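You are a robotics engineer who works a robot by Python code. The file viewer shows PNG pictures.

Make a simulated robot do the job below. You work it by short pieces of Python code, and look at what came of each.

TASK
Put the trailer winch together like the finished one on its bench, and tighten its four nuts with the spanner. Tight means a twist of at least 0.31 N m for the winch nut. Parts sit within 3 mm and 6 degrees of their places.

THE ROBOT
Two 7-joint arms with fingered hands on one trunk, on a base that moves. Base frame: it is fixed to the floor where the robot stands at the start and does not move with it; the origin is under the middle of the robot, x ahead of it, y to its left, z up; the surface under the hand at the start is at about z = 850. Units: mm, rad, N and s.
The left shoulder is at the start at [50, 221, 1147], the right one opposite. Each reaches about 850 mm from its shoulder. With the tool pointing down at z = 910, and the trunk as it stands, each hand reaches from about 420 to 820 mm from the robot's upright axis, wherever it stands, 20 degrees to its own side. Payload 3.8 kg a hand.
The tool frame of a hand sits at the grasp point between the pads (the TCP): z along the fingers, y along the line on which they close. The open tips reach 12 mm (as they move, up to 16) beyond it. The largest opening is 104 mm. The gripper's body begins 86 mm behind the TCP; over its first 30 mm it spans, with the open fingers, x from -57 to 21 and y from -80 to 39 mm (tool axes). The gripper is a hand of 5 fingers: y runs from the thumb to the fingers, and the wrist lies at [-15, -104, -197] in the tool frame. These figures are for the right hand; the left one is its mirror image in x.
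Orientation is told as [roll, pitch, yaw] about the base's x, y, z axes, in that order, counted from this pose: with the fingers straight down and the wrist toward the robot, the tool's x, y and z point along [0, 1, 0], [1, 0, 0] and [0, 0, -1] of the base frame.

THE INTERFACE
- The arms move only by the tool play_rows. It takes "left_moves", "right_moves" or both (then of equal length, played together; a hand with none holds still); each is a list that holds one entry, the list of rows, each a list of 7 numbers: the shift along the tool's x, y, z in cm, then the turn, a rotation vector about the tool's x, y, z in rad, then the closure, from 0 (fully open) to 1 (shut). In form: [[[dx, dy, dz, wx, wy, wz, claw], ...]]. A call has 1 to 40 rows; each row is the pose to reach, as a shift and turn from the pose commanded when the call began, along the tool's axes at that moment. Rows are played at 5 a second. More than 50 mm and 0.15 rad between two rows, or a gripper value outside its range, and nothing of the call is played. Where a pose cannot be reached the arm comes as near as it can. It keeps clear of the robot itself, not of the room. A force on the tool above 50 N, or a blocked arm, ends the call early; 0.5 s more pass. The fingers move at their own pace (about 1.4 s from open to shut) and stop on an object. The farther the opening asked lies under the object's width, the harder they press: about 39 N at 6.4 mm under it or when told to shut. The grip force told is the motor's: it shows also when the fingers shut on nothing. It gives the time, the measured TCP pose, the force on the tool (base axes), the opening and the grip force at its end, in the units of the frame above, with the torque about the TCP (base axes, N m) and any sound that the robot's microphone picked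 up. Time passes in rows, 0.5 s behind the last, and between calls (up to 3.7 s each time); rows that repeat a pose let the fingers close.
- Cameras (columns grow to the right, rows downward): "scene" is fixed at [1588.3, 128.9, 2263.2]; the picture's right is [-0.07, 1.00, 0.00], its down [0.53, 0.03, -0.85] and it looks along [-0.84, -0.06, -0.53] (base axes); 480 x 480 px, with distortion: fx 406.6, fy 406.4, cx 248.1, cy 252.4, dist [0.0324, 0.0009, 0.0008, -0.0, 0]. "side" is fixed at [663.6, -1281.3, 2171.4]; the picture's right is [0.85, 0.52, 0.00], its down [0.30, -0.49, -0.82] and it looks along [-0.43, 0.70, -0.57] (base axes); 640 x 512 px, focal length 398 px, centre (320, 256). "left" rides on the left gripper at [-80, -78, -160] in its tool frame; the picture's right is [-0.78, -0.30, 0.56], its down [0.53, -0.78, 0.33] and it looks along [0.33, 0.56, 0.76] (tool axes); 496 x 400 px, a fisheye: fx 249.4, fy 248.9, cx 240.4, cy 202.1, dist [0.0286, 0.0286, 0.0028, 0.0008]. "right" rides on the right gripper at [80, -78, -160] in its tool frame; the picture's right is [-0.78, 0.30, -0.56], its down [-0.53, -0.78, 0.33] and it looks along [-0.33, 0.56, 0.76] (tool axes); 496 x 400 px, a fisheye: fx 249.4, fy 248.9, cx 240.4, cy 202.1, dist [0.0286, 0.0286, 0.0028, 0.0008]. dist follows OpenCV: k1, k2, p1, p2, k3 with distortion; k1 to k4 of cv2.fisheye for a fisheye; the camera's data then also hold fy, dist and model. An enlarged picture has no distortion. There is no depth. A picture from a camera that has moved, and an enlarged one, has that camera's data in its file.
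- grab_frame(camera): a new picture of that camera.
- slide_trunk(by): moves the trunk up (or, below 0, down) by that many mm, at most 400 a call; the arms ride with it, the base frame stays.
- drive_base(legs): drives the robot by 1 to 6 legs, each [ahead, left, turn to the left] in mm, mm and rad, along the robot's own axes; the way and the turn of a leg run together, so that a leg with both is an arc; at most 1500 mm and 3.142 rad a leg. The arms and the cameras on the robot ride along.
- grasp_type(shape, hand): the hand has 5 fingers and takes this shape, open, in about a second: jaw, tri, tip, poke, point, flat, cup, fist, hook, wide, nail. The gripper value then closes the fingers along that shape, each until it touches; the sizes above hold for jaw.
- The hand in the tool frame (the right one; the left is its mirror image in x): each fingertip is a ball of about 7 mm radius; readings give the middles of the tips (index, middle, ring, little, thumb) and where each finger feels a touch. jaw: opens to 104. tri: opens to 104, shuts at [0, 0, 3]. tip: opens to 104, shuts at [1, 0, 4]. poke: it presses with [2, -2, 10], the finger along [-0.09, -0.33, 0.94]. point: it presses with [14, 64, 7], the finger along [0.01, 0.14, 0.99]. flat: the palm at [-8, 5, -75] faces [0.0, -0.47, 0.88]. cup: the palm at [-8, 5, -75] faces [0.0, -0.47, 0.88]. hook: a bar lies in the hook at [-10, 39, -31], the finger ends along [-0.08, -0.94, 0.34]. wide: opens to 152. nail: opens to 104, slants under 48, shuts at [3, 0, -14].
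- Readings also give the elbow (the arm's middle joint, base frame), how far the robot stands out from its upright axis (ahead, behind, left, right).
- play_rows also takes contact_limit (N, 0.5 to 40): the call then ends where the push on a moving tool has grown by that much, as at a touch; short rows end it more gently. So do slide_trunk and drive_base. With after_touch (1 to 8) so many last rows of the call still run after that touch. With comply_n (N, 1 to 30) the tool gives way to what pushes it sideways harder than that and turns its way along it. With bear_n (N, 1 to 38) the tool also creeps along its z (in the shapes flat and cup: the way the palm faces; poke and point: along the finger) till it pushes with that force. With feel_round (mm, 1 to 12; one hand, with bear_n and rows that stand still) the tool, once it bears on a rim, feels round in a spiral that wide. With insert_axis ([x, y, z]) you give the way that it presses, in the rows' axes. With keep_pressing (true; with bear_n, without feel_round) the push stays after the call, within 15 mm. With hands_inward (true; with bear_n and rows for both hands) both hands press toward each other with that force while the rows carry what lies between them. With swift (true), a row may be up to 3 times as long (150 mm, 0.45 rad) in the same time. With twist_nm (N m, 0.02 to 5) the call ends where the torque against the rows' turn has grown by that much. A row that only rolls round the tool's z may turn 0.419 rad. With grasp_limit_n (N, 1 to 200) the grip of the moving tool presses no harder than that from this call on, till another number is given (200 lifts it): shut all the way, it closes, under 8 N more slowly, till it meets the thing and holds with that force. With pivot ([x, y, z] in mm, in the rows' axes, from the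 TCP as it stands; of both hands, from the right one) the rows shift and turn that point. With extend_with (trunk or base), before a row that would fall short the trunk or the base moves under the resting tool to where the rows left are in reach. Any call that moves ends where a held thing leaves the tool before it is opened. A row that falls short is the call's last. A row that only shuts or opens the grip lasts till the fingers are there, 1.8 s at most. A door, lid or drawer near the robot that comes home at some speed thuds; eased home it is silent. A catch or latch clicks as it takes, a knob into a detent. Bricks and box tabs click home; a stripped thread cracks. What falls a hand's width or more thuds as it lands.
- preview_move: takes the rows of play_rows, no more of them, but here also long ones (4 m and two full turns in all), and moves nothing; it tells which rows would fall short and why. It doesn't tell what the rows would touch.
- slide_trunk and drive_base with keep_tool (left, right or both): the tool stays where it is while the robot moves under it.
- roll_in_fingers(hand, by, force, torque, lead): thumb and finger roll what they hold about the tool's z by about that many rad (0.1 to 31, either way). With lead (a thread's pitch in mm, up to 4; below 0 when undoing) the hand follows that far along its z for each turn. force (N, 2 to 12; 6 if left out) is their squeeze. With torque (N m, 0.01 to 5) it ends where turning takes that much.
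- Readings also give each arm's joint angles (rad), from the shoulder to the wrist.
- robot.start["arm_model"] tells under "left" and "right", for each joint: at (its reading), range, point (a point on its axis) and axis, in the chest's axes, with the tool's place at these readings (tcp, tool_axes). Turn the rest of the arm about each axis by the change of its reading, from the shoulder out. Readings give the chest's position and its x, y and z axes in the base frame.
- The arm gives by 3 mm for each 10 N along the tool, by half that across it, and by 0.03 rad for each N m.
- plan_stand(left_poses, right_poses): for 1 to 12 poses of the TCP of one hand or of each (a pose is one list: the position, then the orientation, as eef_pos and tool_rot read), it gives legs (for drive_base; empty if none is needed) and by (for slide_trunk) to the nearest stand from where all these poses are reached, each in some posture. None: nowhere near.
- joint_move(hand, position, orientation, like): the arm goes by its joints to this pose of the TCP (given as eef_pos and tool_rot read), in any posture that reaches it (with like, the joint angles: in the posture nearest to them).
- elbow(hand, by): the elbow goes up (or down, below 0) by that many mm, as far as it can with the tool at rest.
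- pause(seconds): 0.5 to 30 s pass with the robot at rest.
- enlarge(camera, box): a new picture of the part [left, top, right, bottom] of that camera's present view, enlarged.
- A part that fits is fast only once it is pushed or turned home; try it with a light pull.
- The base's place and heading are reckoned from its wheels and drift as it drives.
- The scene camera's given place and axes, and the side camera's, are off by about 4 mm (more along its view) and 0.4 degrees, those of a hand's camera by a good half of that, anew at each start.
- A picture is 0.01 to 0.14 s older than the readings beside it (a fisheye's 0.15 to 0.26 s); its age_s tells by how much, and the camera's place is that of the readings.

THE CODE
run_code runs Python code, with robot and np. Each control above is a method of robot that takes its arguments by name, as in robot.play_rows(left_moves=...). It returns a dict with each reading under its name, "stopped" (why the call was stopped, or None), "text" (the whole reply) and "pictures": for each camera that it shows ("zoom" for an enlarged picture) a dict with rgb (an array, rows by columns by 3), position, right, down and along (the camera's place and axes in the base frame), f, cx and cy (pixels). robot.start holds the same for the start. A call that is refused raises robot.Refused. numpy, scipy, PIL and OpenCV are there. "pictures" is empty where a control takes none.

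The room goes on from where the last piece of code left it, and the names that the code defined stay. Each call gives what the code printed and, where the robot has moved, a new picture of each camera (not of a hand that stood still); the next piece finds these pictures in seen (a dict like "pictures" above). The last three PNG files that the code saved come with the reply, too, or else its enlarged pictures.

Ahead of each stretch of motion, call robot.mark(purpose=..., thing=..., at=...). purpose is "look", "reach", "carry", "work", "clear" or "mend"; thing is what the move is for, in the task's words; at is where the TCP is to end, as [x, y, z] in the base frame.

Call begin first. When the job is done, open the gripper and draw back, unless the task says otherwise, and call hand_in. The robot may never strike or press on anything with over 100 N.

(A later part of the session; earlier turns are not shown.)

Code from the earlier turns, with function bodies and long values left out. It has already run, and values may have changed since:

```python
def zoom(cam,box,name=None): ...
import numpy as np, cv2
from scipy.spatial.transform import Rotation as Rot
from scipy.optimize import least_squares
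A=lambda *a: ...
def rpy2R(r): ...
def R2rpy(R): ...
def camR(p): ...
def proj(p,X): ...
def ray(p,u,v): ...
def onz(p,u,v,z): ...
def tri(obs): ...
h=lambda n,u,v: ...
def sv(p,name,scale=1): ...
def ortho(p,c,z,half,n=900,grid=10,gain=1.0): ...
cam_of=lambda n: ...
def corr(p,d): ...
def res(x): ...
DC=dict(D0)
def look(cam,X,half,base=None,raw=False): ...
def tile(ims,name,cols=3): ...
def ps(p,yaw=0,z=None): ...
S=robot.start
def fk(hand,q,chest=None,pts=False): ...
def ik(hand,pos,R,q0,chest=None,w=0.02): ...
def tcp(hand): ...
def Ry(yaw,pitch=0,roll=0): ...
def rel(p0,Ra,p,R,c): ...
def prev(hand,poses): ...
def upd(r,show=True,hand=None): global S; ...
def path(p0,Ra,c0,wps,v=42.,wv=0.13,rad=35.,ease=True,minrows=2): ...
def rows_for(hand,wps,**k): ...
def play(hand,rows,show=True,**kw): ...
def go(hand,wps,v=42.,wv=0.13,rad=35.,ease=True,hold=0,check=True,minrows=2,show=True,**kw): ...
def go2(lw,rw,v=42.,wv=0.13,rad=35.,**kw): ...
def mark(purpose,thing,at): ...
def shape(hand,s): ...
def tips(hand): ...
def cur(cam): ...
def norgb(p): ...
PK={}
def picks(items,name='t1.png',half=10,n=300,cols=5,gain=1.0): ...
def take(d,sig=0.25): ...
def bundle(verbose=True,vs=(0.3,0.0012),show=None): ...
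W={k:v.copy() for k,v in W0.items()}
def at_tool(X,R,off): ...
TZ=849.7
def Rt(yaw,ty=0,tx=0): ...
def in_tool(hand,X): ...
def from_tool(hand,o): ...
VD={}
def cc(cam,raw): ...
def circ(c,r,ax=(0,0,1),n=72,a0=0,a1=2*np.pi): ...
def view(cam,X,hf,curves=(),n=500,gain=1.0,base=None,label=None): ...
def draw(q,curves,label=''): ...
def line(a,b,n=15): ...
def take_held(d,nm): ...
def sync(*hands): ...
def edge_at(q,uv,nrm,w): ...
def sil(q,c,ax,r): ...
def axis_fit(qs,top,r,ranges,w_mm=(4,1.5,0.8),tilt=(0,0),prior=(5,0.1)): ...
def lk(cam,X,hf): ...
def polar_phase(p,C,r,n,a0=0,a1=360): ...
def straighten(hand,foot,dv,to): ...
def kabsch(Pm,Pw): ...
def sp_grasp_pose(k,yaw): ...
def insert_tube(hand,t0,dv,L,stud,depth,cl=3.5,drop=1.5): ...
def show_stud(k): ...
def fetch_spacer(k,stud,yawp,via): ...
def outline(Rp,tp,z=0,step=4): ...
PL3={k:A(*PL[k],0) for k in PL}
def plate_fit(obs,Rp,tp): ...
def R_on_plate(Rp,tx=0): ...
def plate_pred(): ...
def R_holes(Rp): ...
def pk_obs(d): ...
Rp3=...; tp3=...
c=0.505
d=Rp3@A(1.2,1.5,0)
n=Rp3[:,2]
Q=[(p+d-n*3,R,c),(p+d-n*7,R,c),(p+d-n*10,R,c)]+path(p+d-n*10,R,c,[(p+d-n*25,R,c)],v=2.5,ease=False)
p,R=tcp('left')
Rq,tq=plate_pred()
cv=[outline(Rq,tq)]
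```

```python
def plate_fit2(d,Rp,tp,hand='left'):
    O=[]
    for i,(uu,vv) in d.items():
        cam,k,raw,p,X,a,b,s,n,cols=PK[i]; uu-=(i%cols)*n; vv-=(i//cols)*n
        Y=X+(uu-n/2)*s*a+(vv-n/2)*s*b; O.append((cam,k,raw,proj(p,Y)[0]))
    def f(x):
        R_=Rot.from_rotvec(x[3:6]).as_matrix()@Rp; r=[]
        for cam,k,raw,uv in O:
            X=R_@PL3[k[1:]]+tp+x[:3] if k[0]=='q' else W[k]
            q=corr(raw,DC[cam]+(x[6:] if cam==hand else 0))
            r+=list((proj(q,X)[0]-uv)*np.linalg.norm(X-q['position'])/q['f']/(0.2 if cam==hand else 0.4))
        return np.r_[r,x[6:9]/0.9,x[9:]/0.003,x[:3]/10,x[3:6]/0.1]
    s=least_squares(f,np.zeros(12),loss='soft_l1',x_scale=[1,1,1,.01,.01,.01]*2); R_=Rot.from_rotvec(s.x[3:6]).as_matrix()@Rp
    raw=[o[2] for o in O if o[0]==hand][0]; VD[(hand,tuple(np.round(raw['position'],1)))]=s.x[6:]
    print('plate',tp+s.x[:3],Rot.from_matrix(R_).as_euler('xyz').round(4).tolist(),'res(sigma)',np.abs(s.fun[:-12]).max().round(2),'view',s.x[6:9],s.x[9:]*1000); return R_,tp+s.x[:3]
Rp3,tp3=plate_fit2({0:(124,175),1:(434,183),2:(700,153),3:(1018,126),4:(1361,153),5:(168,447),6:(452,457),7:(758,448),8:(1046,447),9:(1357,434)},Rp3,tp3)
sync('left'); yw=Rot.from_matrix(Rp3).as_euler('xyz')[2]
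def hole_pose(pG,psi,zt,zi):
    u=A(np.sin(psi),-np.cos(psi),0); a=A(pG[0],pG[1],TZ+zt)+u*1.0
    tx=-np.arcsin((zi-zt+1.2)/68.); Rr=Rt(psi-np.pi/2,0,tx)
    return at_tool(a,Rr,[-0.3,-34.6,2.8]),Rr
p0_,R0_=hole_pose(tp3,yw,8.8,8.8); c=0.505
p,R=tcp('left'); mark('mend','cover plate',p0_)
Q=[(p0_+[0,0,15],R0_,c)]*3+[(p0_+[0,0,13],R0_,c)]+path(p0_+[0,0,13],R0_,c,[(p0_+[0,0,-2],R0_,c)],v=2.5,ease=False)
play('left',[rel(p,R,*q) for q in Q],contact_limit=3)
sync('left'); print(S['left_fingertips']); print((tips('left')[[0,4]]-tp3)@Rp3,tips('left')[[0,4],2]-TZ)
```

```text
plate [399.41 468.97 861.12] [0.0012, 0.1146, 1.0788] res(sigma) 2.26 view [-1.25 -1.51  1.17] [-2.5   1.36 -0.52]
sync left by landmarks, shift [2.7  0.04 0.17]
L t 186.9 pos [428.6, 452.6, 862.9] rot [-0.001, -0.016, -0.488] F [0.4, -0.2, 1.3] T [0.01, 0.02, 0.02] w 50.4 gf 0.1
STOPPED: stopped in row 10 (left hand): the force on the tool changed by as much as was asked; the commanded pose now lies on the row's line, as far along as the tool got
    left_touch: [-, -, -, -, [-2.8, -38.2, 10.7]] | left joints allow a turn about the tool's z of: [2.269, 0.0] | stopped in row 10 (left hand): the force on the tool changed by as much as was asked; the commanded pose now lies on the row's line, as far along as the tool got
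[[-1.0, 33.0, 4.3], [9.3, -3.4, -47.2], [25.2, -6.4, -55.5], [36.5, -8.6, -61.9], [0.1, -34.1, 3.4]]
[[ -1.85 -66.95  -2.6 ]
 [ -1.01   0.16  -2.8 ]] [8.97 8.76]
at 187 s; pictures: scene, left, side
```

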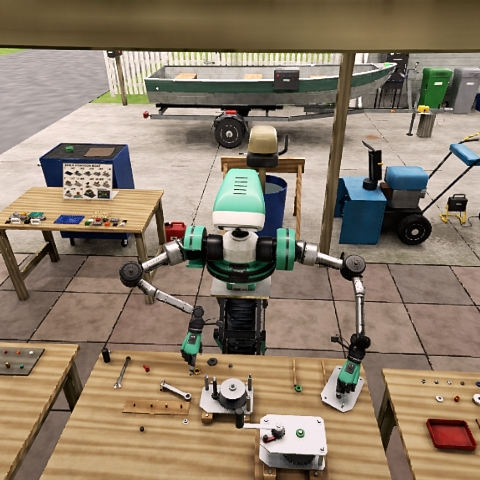

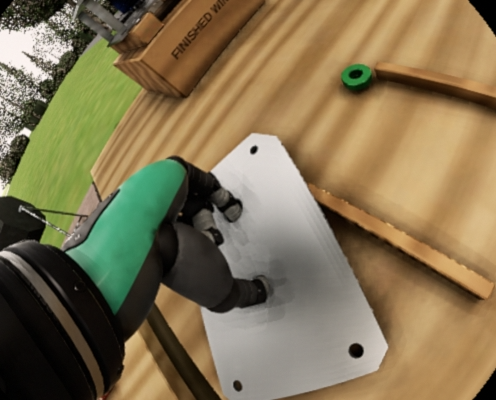

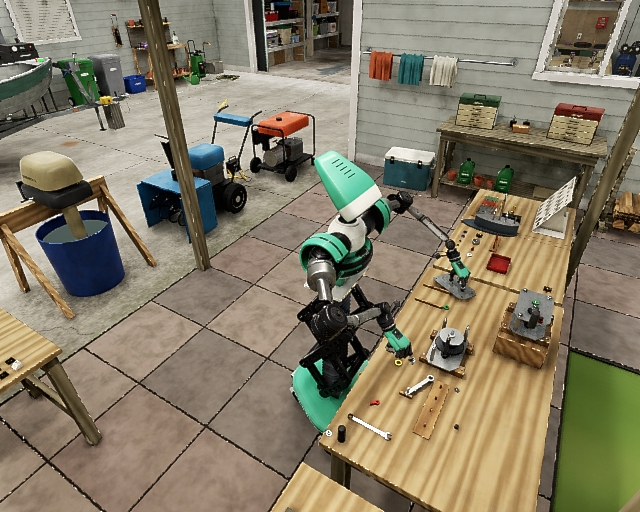

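```python
p,R=tcp('left'); pa,Ra_=hole_pose(tp3,yw,8.8,8.8); dz=p[2]-pa[2]+0.3
wps=[]
for f_,zi in [(0.0,8.8),(0.3,9),(0.55,10.5),(0.8,12.5),(1.0,14)]:
    pG=tp3[:2]+(A(361,432)-tp3[:2])*f_; a,b=hole_pose(pG,yw*(1-f_)-0.03*f_,8.8,zi); wps.append((a+[0,0,dz],b))
wps=wps[1:]
mark('mend','cover plate',wps[-1][0])
rows=rows_for('left',wps,v=6,wv=0.06,rad=8); print(len(rows), robot.preview_move(left_moves=[rows])['text'][:200])
go('left',wps,v=6,wv=0.06,rad=8,contact_limit=18)
print(S['left_fingertips'],S['left_joint angles'])
Rq=Rot.from_euler('xyz',[-0.116,0,0]).as_matrix(); tq=A(362,433,863); cv=[outline(Rq,tq)]
V=[view(c,tq+[0,-20,0],135,cv,n=640) for c in ['left','scene','side']]
tile([v[0] for v in V],'t2.png',4)
```

```text
21 every row is in reach
left fingertips at the last pose, as now bent (base frame): [[359.0, 364.0, 865.0], [370.0, 405.0, 912.0], [386.0, 408.0, 920.0], [397.0, 410.0, 927.0], [362.0, 431.0, 860.0]]
L t 188.8 pos [425.2, 446.9, 865.1] rot [0.019, -0.023, -0.689] F [7.2, 6.3, 0.5] T [0.08, 0.04, 0.32] w 47.2 gf 17.9
STOPPED: stopped in row 7 (left hand): the force on the tool changed by as much as was asked; the commanded pose now lies on the row's line, as far along as the tool got
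    left_touch: [[-1.1, 30.6, 3.5], -, -, -, [0.1, -23.1, 2.9]] | left joints allow a turn about the tool's z of: [2.269, -0.175] | stopped in row 7 (left hand): the force on the tool changed by as much as was asked; the commanded pose now lies on the row's line, as far along as the tool got
[[1.8, 33.2, 4.8], [8.9, -2.0, -50.1], [24.9, -7.1, -57.9], [36.3, -8.6, -64.1], [-0.5, -28.3, 3.1]] [0.323, 1.391, -0.784, 1.471, 2.108, -0.623, -1.133]
at 189 s; pictures: scene, left, side, t2.png
```

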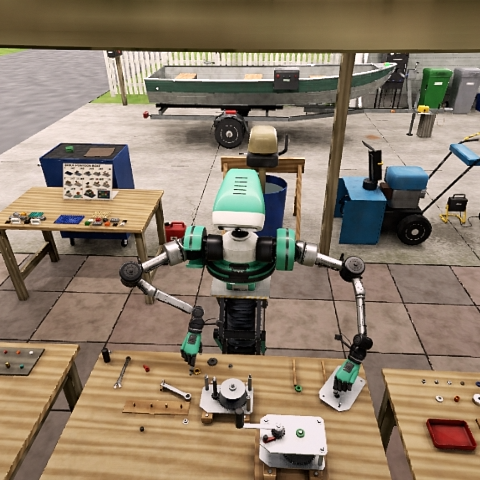

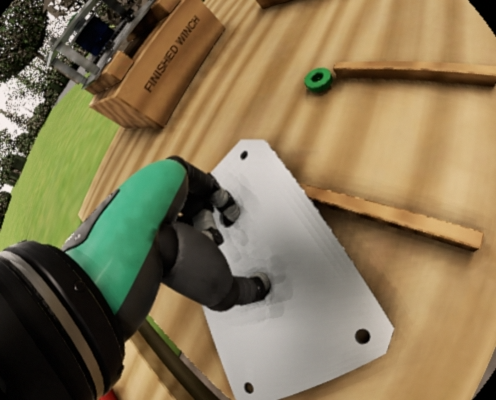

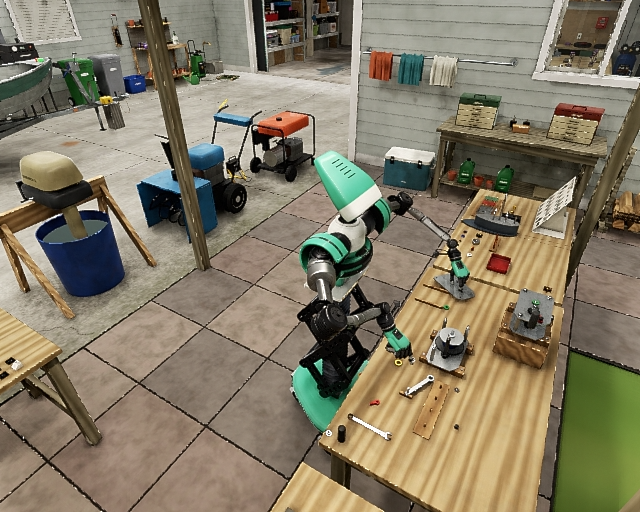

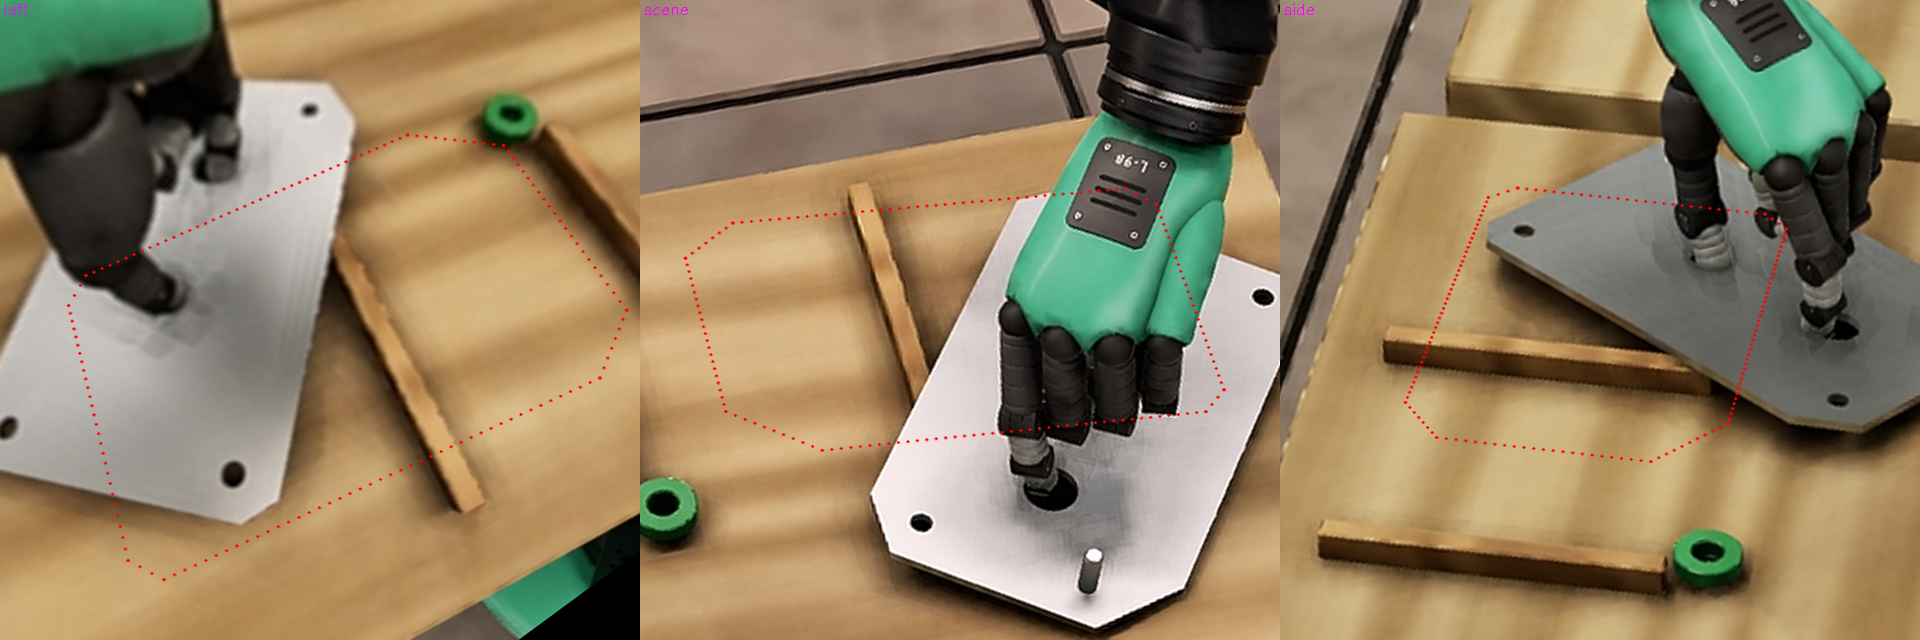

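```python
go('left',wps,v=6,wv=0.06,rad=8,contact_limit=25)
print(S['left_fingertips'],S['left_joint angles'])
V=[view(c,tq+[0,-20,0],135,cv,n=640) for c in ['left','scene','side']]
tile([v[0] for v in V],'t2.png',4)
```

```text
L t 190.5 pos [424.9, 446.6, 871.9] rot [0.038, -0.035, -0.768] F [6.8, 3.1, 4.9] T [-0.03, -0.06, 0.25] w 50.9 gf 0.0
STOPPED: stopped in row 6 (left hand): the force on the tool changed by as much as was asked; the commanded pose now lies on the row's line, as far along as the tool got
    left_touch: [[-0.9, 35.9, 10.6], -, -, -, [-4.6, -39.0, 7.7]] | left joints allow a turn about the tool's z of: [2.094, -0.349] | stopped in row 6 (left hand): the force on the tool changed by as much as was asked; the commanded pose now lies on the row's line, as far along as the tool got
[[0.9, 32.1, 4.3], [9.6, -3.6, -46.8], [24.9, -6.3, -55.4], [36.3, -8.3, -62.2], [0.1, -33.5, 2.9]] [0.318, 1.382, -0.754, 1.456, 2.138, -0.675, -1.236]
at 190 s; pictures: scene, left, side, t2.png
```

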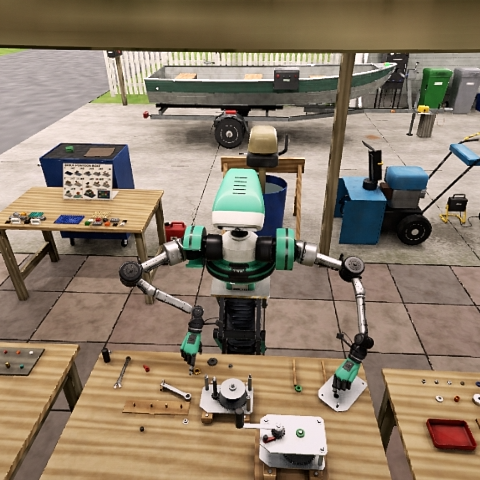

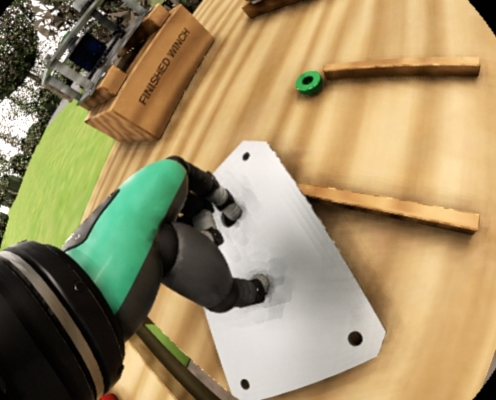

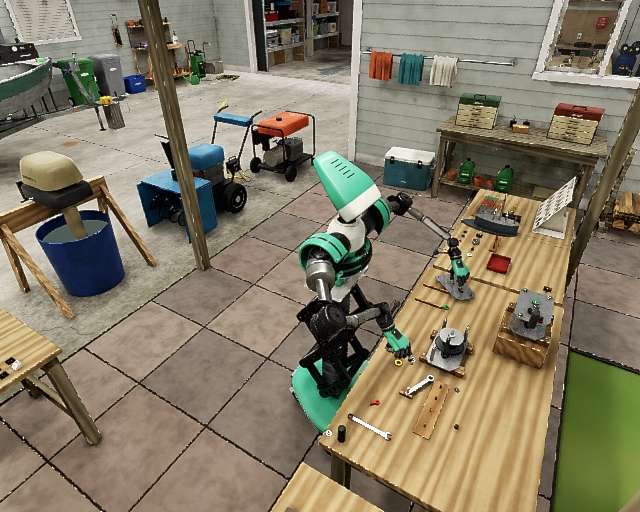

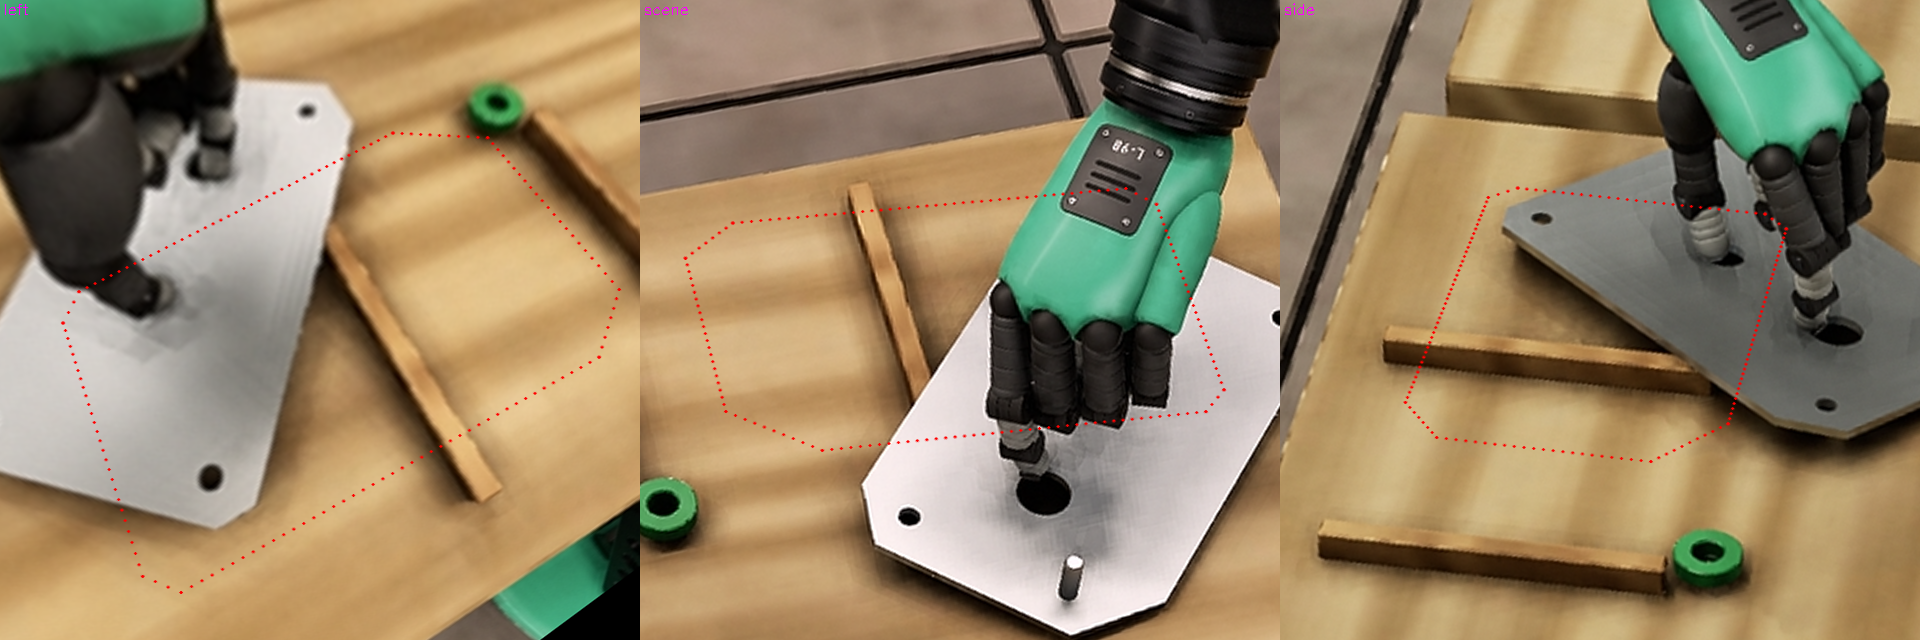

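```python
ql,qs_,qd=[v[1] for v in V]
C=A(412,392,863)
tile([view(c,C,30,[],n=600,gain=1.4)[0] for c in ['left','side','scene']],'t1.png')
Rq,tq=Rot.from_euler('xyz',[0,0.115,0.8]).as_matrix(),A(407,470,861)
Rq,tq=plate_fit([('pY',qs_,403,493),('pY',qd,559,331),('pC',ql,307,110),('pC',qs_,269,516),('pC',qd,546,404),('pA',ql,211,477),('pA',qd,261,217),('pP',qs_,435,562)],Rq,tq)
for k in PL3: W['q'+k]=Rq@PL3[k]+tq
picks([('left','qpC'),('left','qpB'),('left','qpA'),('scene','qpY',14),('scene','qpC'),('scene','qpB'),('side','qpY',14),('side','qpB'),('side','qpC'),('side','qpA')],'t2.png')
```

```text
plate [406.91 470.04 861.76] [-0.0053, 0.128, 0.8745] res 2.17
at 190 s; pictures: t1.png, t2.png
```

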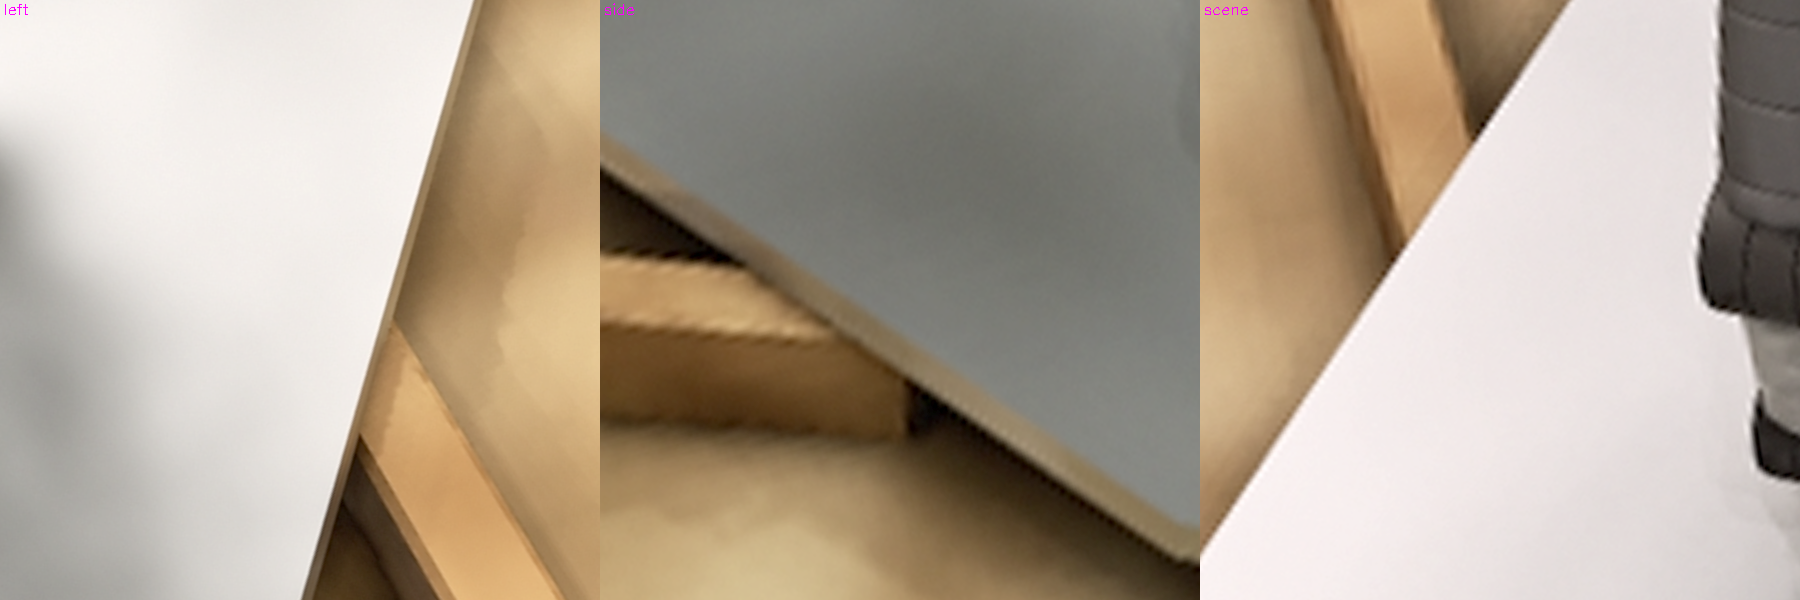

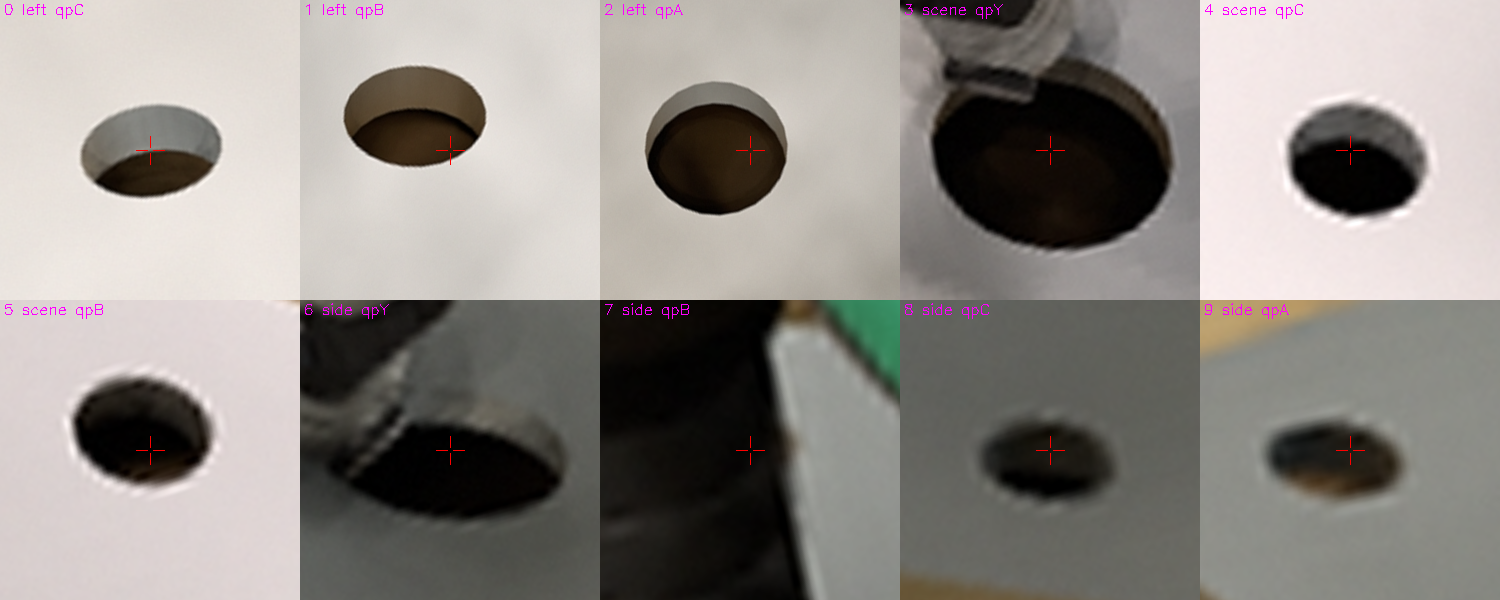

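```python
Rp4,tp4=plate_fit2({0:(151,151),1:(415,116),2:(716,148),3:(1052,154),4:(1357,160),5:(143,431),6:(449,459),8:(1047,457),9:(1335,459)},Rq,tq)
sync('left')
def hand_at_pin(Rp,tp): 
    Rr=R_on_plate(Rp); return at_tool(Rp@A(30.4,-110.7,10.2)+tp,Rr,[-0.4,-0.3,3.5]),Rr
tgt,Rg=hand_at_pin(Rp4,tp4); print(tgt,R2rpy(Rg),Rp4@A(-55,81,-4)+tp4)
p,R=tcp('left'); mark('mend','cover plate',tgt)
go('left',[(p+[2,2,38],R,0.55),(tgt+[0,0,40],Rg,0.75),(tgt+Rp4[:,2]*24,Rg,0.75)],v=30,rad=15,hold=2)
sync('left')
for k in PL3: W['q'+k]=Rp4@PL3[k]+tp4
picks([('left','qpC'),('left','qpY',14),('left','qpP'),('left','qpA'),('scene','qpP'),('scene','qpC'),('scene','qpB'),('side','qpP'),('side','qpC'),('side','qpA')],'t2.png')
print(S['left_fingertips'],S['left_joint angles'])
```

```text
plate [406.28 470.08 861.53] [0.0006, 0.117, 0.8803] res(sigma) 1.61 view [ 0.9  -0.05  3.67] [ 0.98 -0.38  5.07]
sync left by landmarks, shift [ 2.59 -1.18 -3.35]
[511.75 424.56 871.49] [0.   0.12 0.88] [308.75 479.2  864.02]
L t 194.2 pos [506.7, 424.1, 894.9] rot [0.01, 0.119, 0.861] F [-0.1, -0.5, -0.5] T [0.0, 0.0, -0.01] w 25.6 gf 0.0
    left_mean force: [0.09, 0.06, 0.17] | right_mean force: [0.36, 0.01, -0.07] | left joints allow a turn about the tool's z of: [2.094, -1.571]
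[[0.3, 20.3, 4.0], [9.6, -3.6, -46.8], [24.9, -6.3, -55.4], [37.1, -7.9, -60.9], [0.4, -21.4, 2.5]] [0.621, 1.016, -0.782, 1.538, 0.604, -1.302, 1.311]
at 194 s; pictures: scene, left, side, t2.png
```

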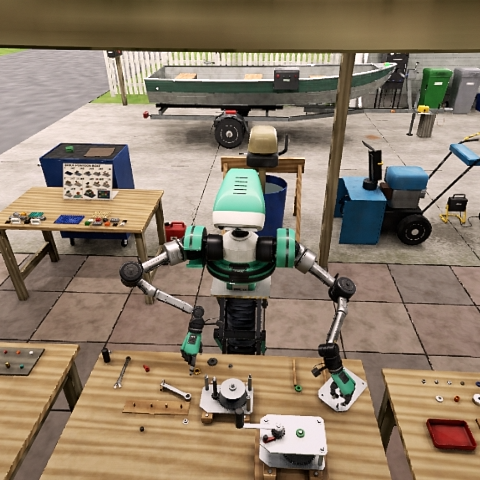

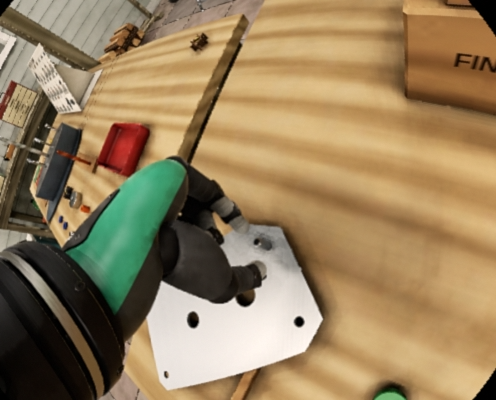

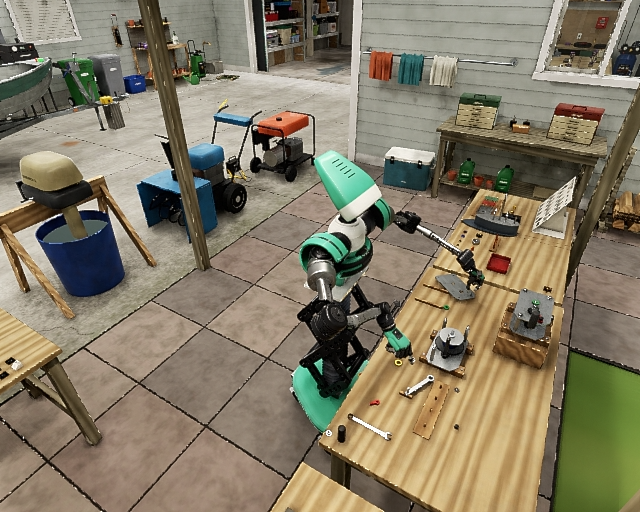

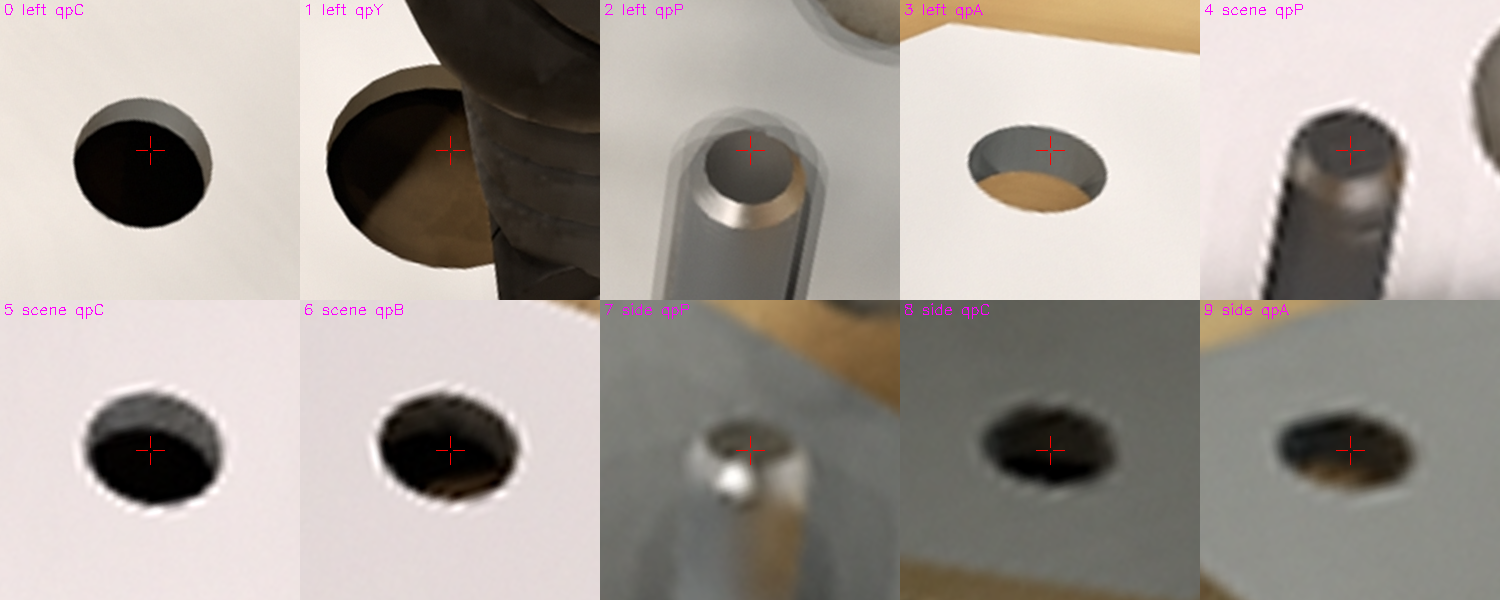

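```python
Rp4,tp4=plate_fit2({0:(143,163),2:(749,166),3:(1037,169),4:(1350,148),5:(154,448),6:(449,447),7:(748,443),8:(1049,445),9:(1346,451)},Rp4,tp4)
sync('left'); tgt,Rg=hand_at_pin(Rp4,tp4); n=Rp4[:,2]
go('left',[(tgt+n*20,Rg),(tgt,Rg)],v=6,rad=2,hold=1,contact_limit=3)
sync('left'); print((tips('left')[[0,4]]-tp4)@Rp4)
picks([('left','qpP',22),('scene','qpP',22),('side','qpP',22)],n=400)
```

```text
plate [406.07 470.14 861.56] [-0.0004, 0.1172, 0.8819] res(sigma) 0.64 view [-1.05 -0.14 -0.35] [-0.55  1.15 -0.51]
sync left by landmarks, shift [0.13 1.1  0.09]
L t 196.0 pos [512.4, 424.7, 872.0] rot [-0.001, 0.119, 0.878] F [-0.2, 0.6, -0.3] T [0.04, 0.02, 0.01] w 25.6 gf 0.1
    left joints allow a turn about the tool's z of: [1.92, -1.396]
[[  51.3  -110.8    10.55]
 [   9.6  -110.52   12.08]]
at 196 s; pictures: scene, left, side, t1.png
```

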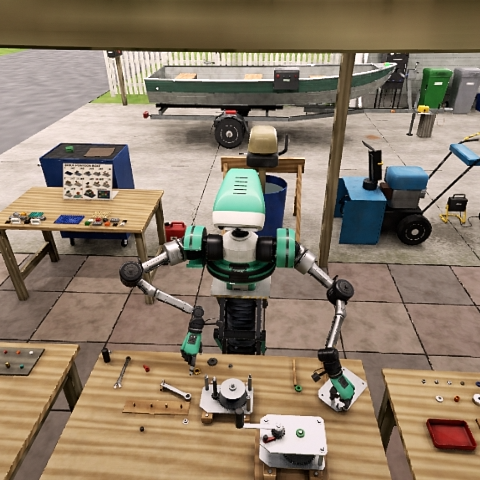

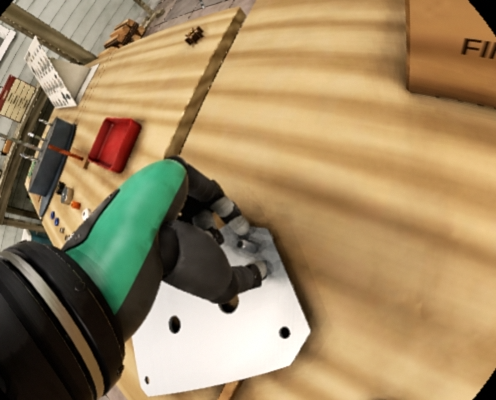

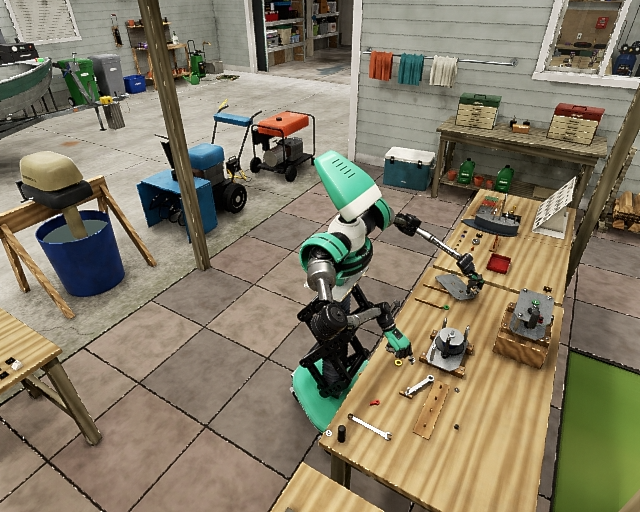

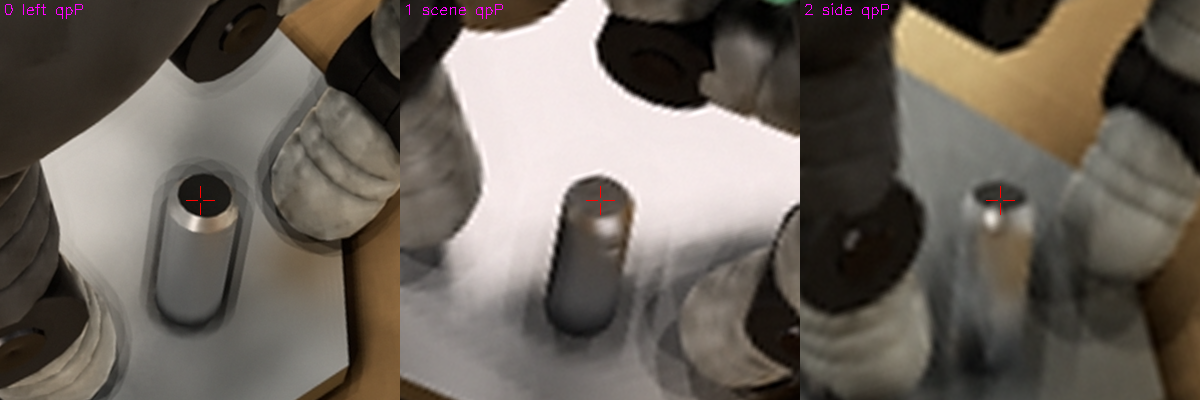

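```python
r=[0,0,0.12,0,0,0]
play('left',[r+[0.8],r+[1.0],r+[1.0],r+[1.0]],grasp_limit_n=16); print(S['left_fingertips'])
sync('left'); p,R=tcp('left'); Rin0,tin0=R.T@Rp4,R.T@(tp4-p)
def hand_for(Rp,tp): Rr=Rp@Rin0.T; return tp-Rr@tin0,Rr
def plate_pose(psi,tilt,roll,anchor,at):
    Rp=(Rot.from_euler('z',psi)*Rot.from_euler('x',-tilt)*Rot.from_euler('y',roll)).as_matrix(); return Rp,A(at)-Rp@A(anchor)
psi0=0.882; cB=Rp4@A(66,70,-4)+tp4; cB[2]=TZ
K1=plate_pose(psi0,0.06,0.09,(66,70,-4),cB); c2=K1[0]@A(55,81,-4)+K1[1]; c2[2]=TZ
K2=plate_pose(psi0,0.14,0.0,(55,81,-4),c2); K3=plate_pose(psi0,0.24,0.0,(55,81,-4),c2)
mark('mend','cover plate',hand_for(*K3)[0])
go('left',[hand_for(*K) for K in (K1,K2,K3)],v=5,wv=0.04,rad=4,hold=2); print(S['left_fingertips'])
sync('left'); Rq,tq=plate_pred(); cv=[outline(Rq,tq)]
V=[view(c,tq+[15,-15,0],135,cv,n=560) for c in ['left','scene','side']]
tile([v[0] for v in V],'t2.png',4)
```

```text
L t 198.5 pos [512.2, 423.5, 870.8] rot [-0.001, 0.117, 0.878] F [2.0, -0.6, 0.5] T [0.0, -0.04, 0.0] w 3.4 gf 7.9
    left_mean force: [1.65, -0.11, 0.19] | left_touch: [[-0.5, 4.9, 4.0], -, -, -, [-0.7, -3.2, 2.9]] | right_mean force: [0.15, 0.07, -0.05] | left joints allow a turn about the tool's z of: [1.92, -1.396]
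[[-1.5, 8.8, 3.3], [8.2, -2.9, -56.0], [25.4, -6.3, -63.6], [36.5, -7.7, -68.5], [-0.5, -8.8, 3.2]]
L t 201.0 pos [505.1, 426.3, 907.6] rot [-0.212, 0.0, 0.88] F [-1.0, 0.3, -0.2] T [-0.03, 0.05, 0.02] w 0.0 gf 15.8
STOPPED: stopped in row 11 (left hand): the held thing left the tool; the commanded pose is now the measured one
    left joints allow a turn about the tool's z of: [0.698, -2.269] | stopped in row 11 (left hand): the held thing left the tool; the commanded pose is now the measured one
[[-1.6, 5.0, 4.2], [8.6, -4.4, -47.1], [25.1, -7.0, -55.4], [35.7, -8.5, -61.9], [0.8, -4.5, 2.7]]
at 201 s; pictures: scene, left, side, t2.png
```

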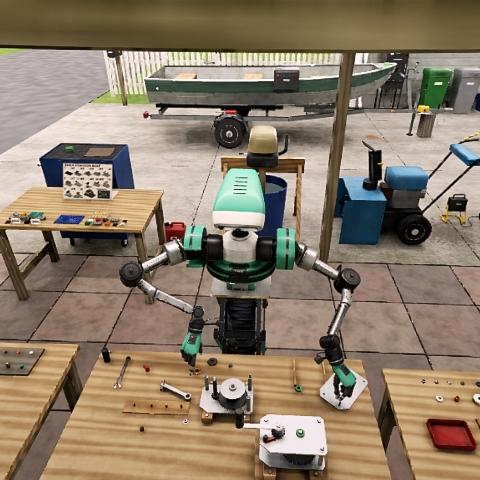

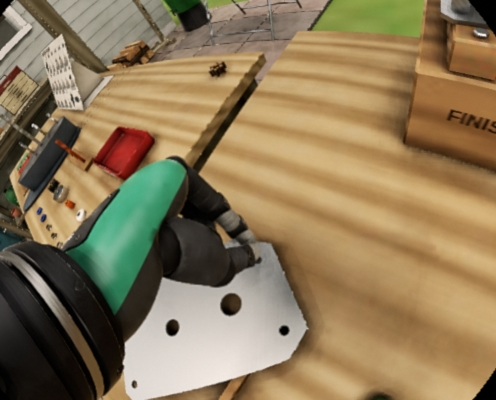

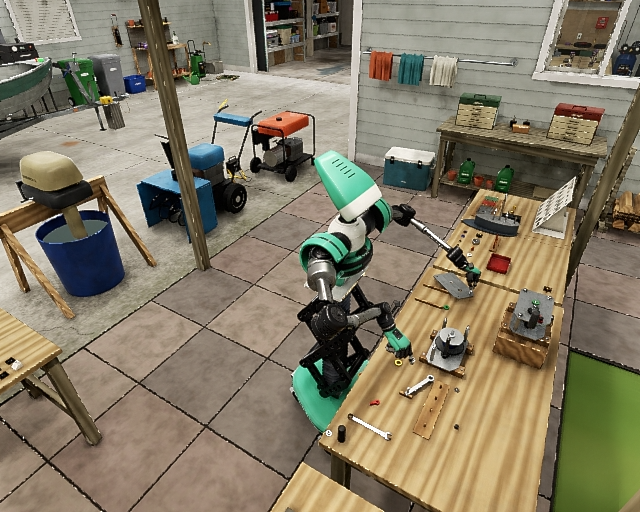

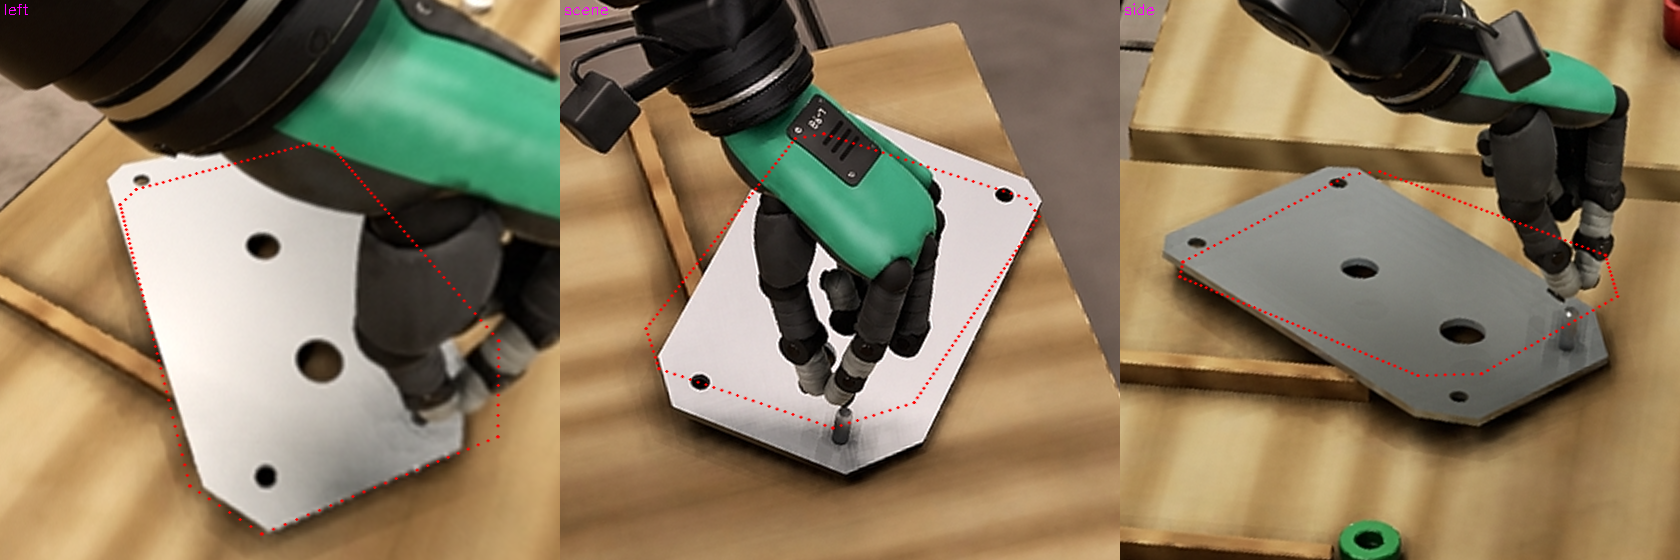

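```python
p,R=tcp('left'); tgt,Rg=hand_at_pin(Rp4,tp4); n=Rp4[:,2]
mark('mend','cover plate',tgt)
go('left',[(tgt+n*26,Rg,0.75)],v=15,hold=3,minrows=3); sync('left')
picks([('left','qpC'),('left','qpG',14),('left','qpP'),('left','qpA'),('scene','qpP'),('scene','qpC'),('scene','qpB'),('side','qpP'),('side','qpC'),('side','qpA')],'t2.png')
```

```text
L t 202.5 pos [513.3, 428.1, 898.4] rot [-0.001, 0.116, 0.885] F [0.1, 0.3, 0.7] T [-0.02, 0.03, 0.03] w 23.0 gf 0.1
    left_mean force: [-0.33, 0.4, 0.44] | right_mean force: [0.37, 0.01, -0.07] | left joints allow a turn about the tool's z of: [2.094, -1.396]
at 203 s; pictures: scene, left, side, t2.png
```

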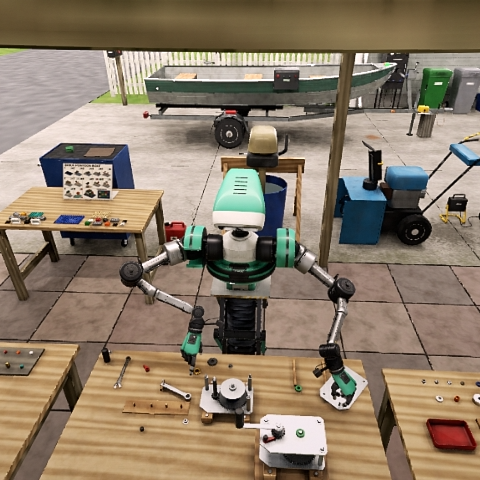

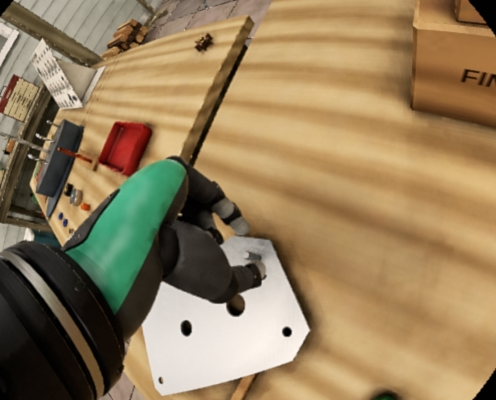

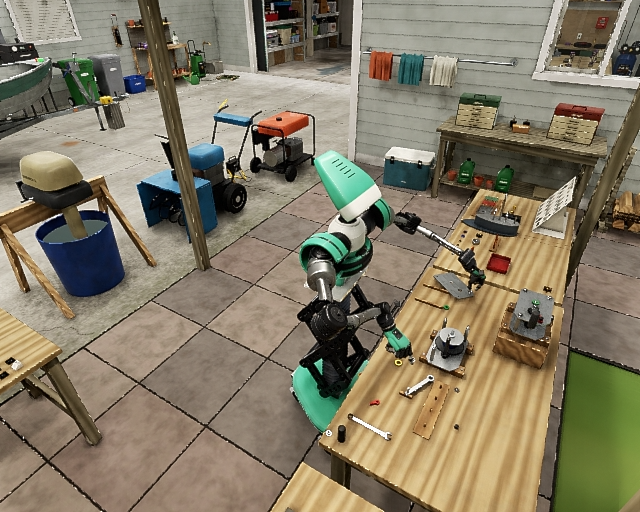

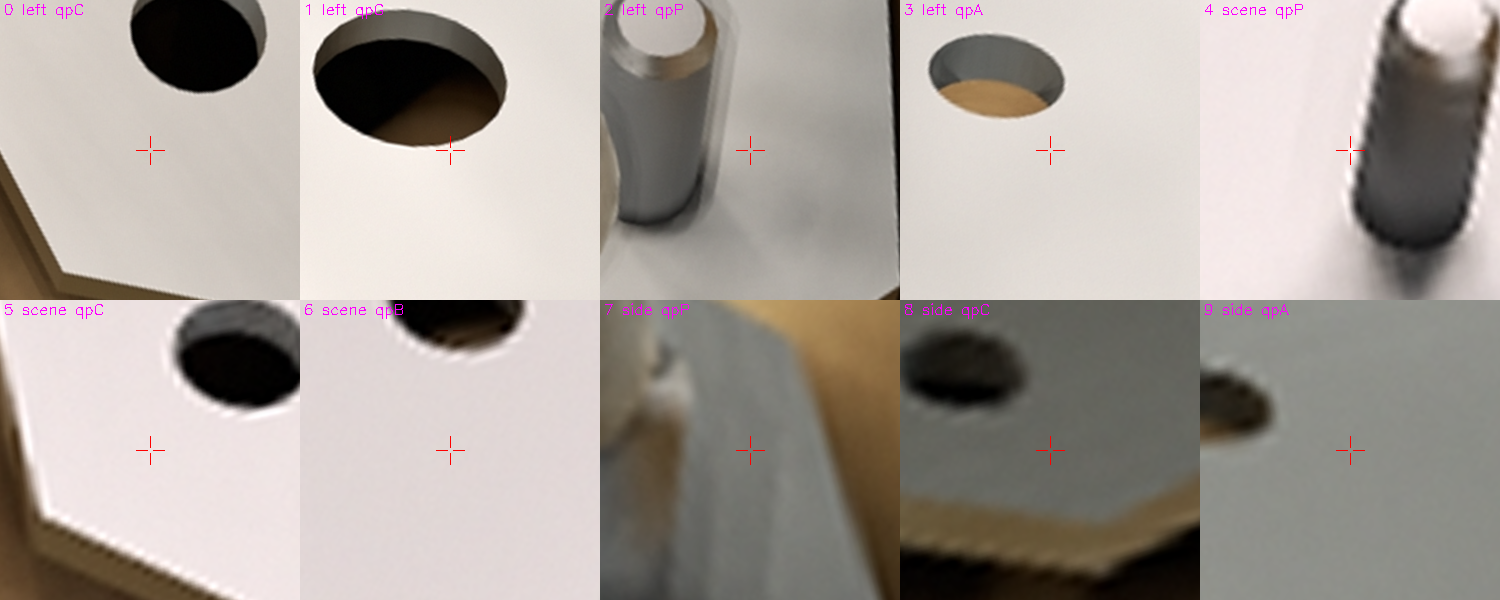

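```python
Rp4,tp4=plate_fit2({0:(198,29),1:(410,78),2:(662,22),3:(997,76),4:(1443,15),5:(244,351),8:(963,369)},Rp4,tp4+[-8,6,0])
sync('left'); tgt,Rg=hand_at_pin(Rp4,tp4); n=Rp4[:,2]
go('left',[(tgt+n*22,Rg),(tgt-n*1.0,Rg)],v=6,rad=2,hold=1,contact_limit=3)
sync('left'); print((tips('left')[[0,4]]-tp4)@Rp4)
play('left',[[0,0,0,0,0,0,1.0]]*6,grasp_limit_n=16); print(S['left_fingertips'])
sync('left'); p,R=tcp('left'); Rin0,tin0=R.T@Rp4,R.T@(tp4-p)
def chk():
    sync('left'); Rq,tq=plate_pred(); X=Rq@PL3['pP']+tq
    cv=[np.vstack([circ(Rq@A(30.4,-110.7,z)+tq,4,Rq[:,2],n=16) for z in (0,19.3)])]
    return [view(c,X-[0,0,10],30,cv,n=400)[0] for c in ['left','scene','side']]
ims=chk()
go('left',[(p+[-1,0.5,8],)],v=4,hold=3,ease=False); print(S['left_fingertips']); ims+=chk(); tile(ims,'t1.png')
```

```text
plate [395.96 475.72 861.72] [0.0002, 0.1177, 0.9137] res(sigma) 1.16 view [-0.74 -0.05 -0.69] [-0.09  1.84 -0.04]
sync left by landmarks, shift [-0.38  0.18  0.22]
L t 204.8 pos [503.9, 433.5, 871.7] rot [0.003, 0.123, 0.912] F [-0.4, 0.1, -0.5] T [0.0, 0.01, -0.01] w 23.0 gf 0.0
    left joints allow a turn about the tool's z of: [2.094, -1.396]
[[  50.86 -111.17    9.47]
 [   9.36 -110.6    10.51]]
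L t 207.3 pos [504.3, 433.6, 871.6] rot [0.002, 0.12, 0.909] F [0.7, 0.7, 0.6] T [0.0, -0.03, 0.03] w 0.0 gf 7.4
    left_mean force: [0.9, 0.26, 0.36] | left_touch: [[1.8, 2.0, 5.4], -, -, -, [0.5, -5.2, 3.2]] | right_mean force: [-0.07, 0.04, -0.12] | left joints allow a turn about the tool's z of: [2.094, -1.396]
[[-1.3, 5.7, 4.8], [8.2, -1.8, -59.7], [26.0, -4.0, -66.8], [36.6, -6.6, -70.5], [-0.3, -10.4, 2.9]]
L t 209.0 pos [503.1, 432.1, 878.7] rot [0.003, 0.121, 0.91] F [1.0, -0.8, 0.1] T [-0.02, 0.02, -0.03] w 0.0 gf 9.8
    left_mean force: [1.11, -0.87, -0.55] | right_mean force: [0.05, -0.1, -0.19] | left joints allow a turn about the tool's z of: [2.094, -1.396]
[[-1.6, -0.3, 3.0], [8.2, -1.8, -59.7], [26.0, -4.0, -66.8], [37.3, -6.3, -69.4], [1.9, -5.7, 1.6]]
at 209 s; pictures: scene, left, side, t1.png
```

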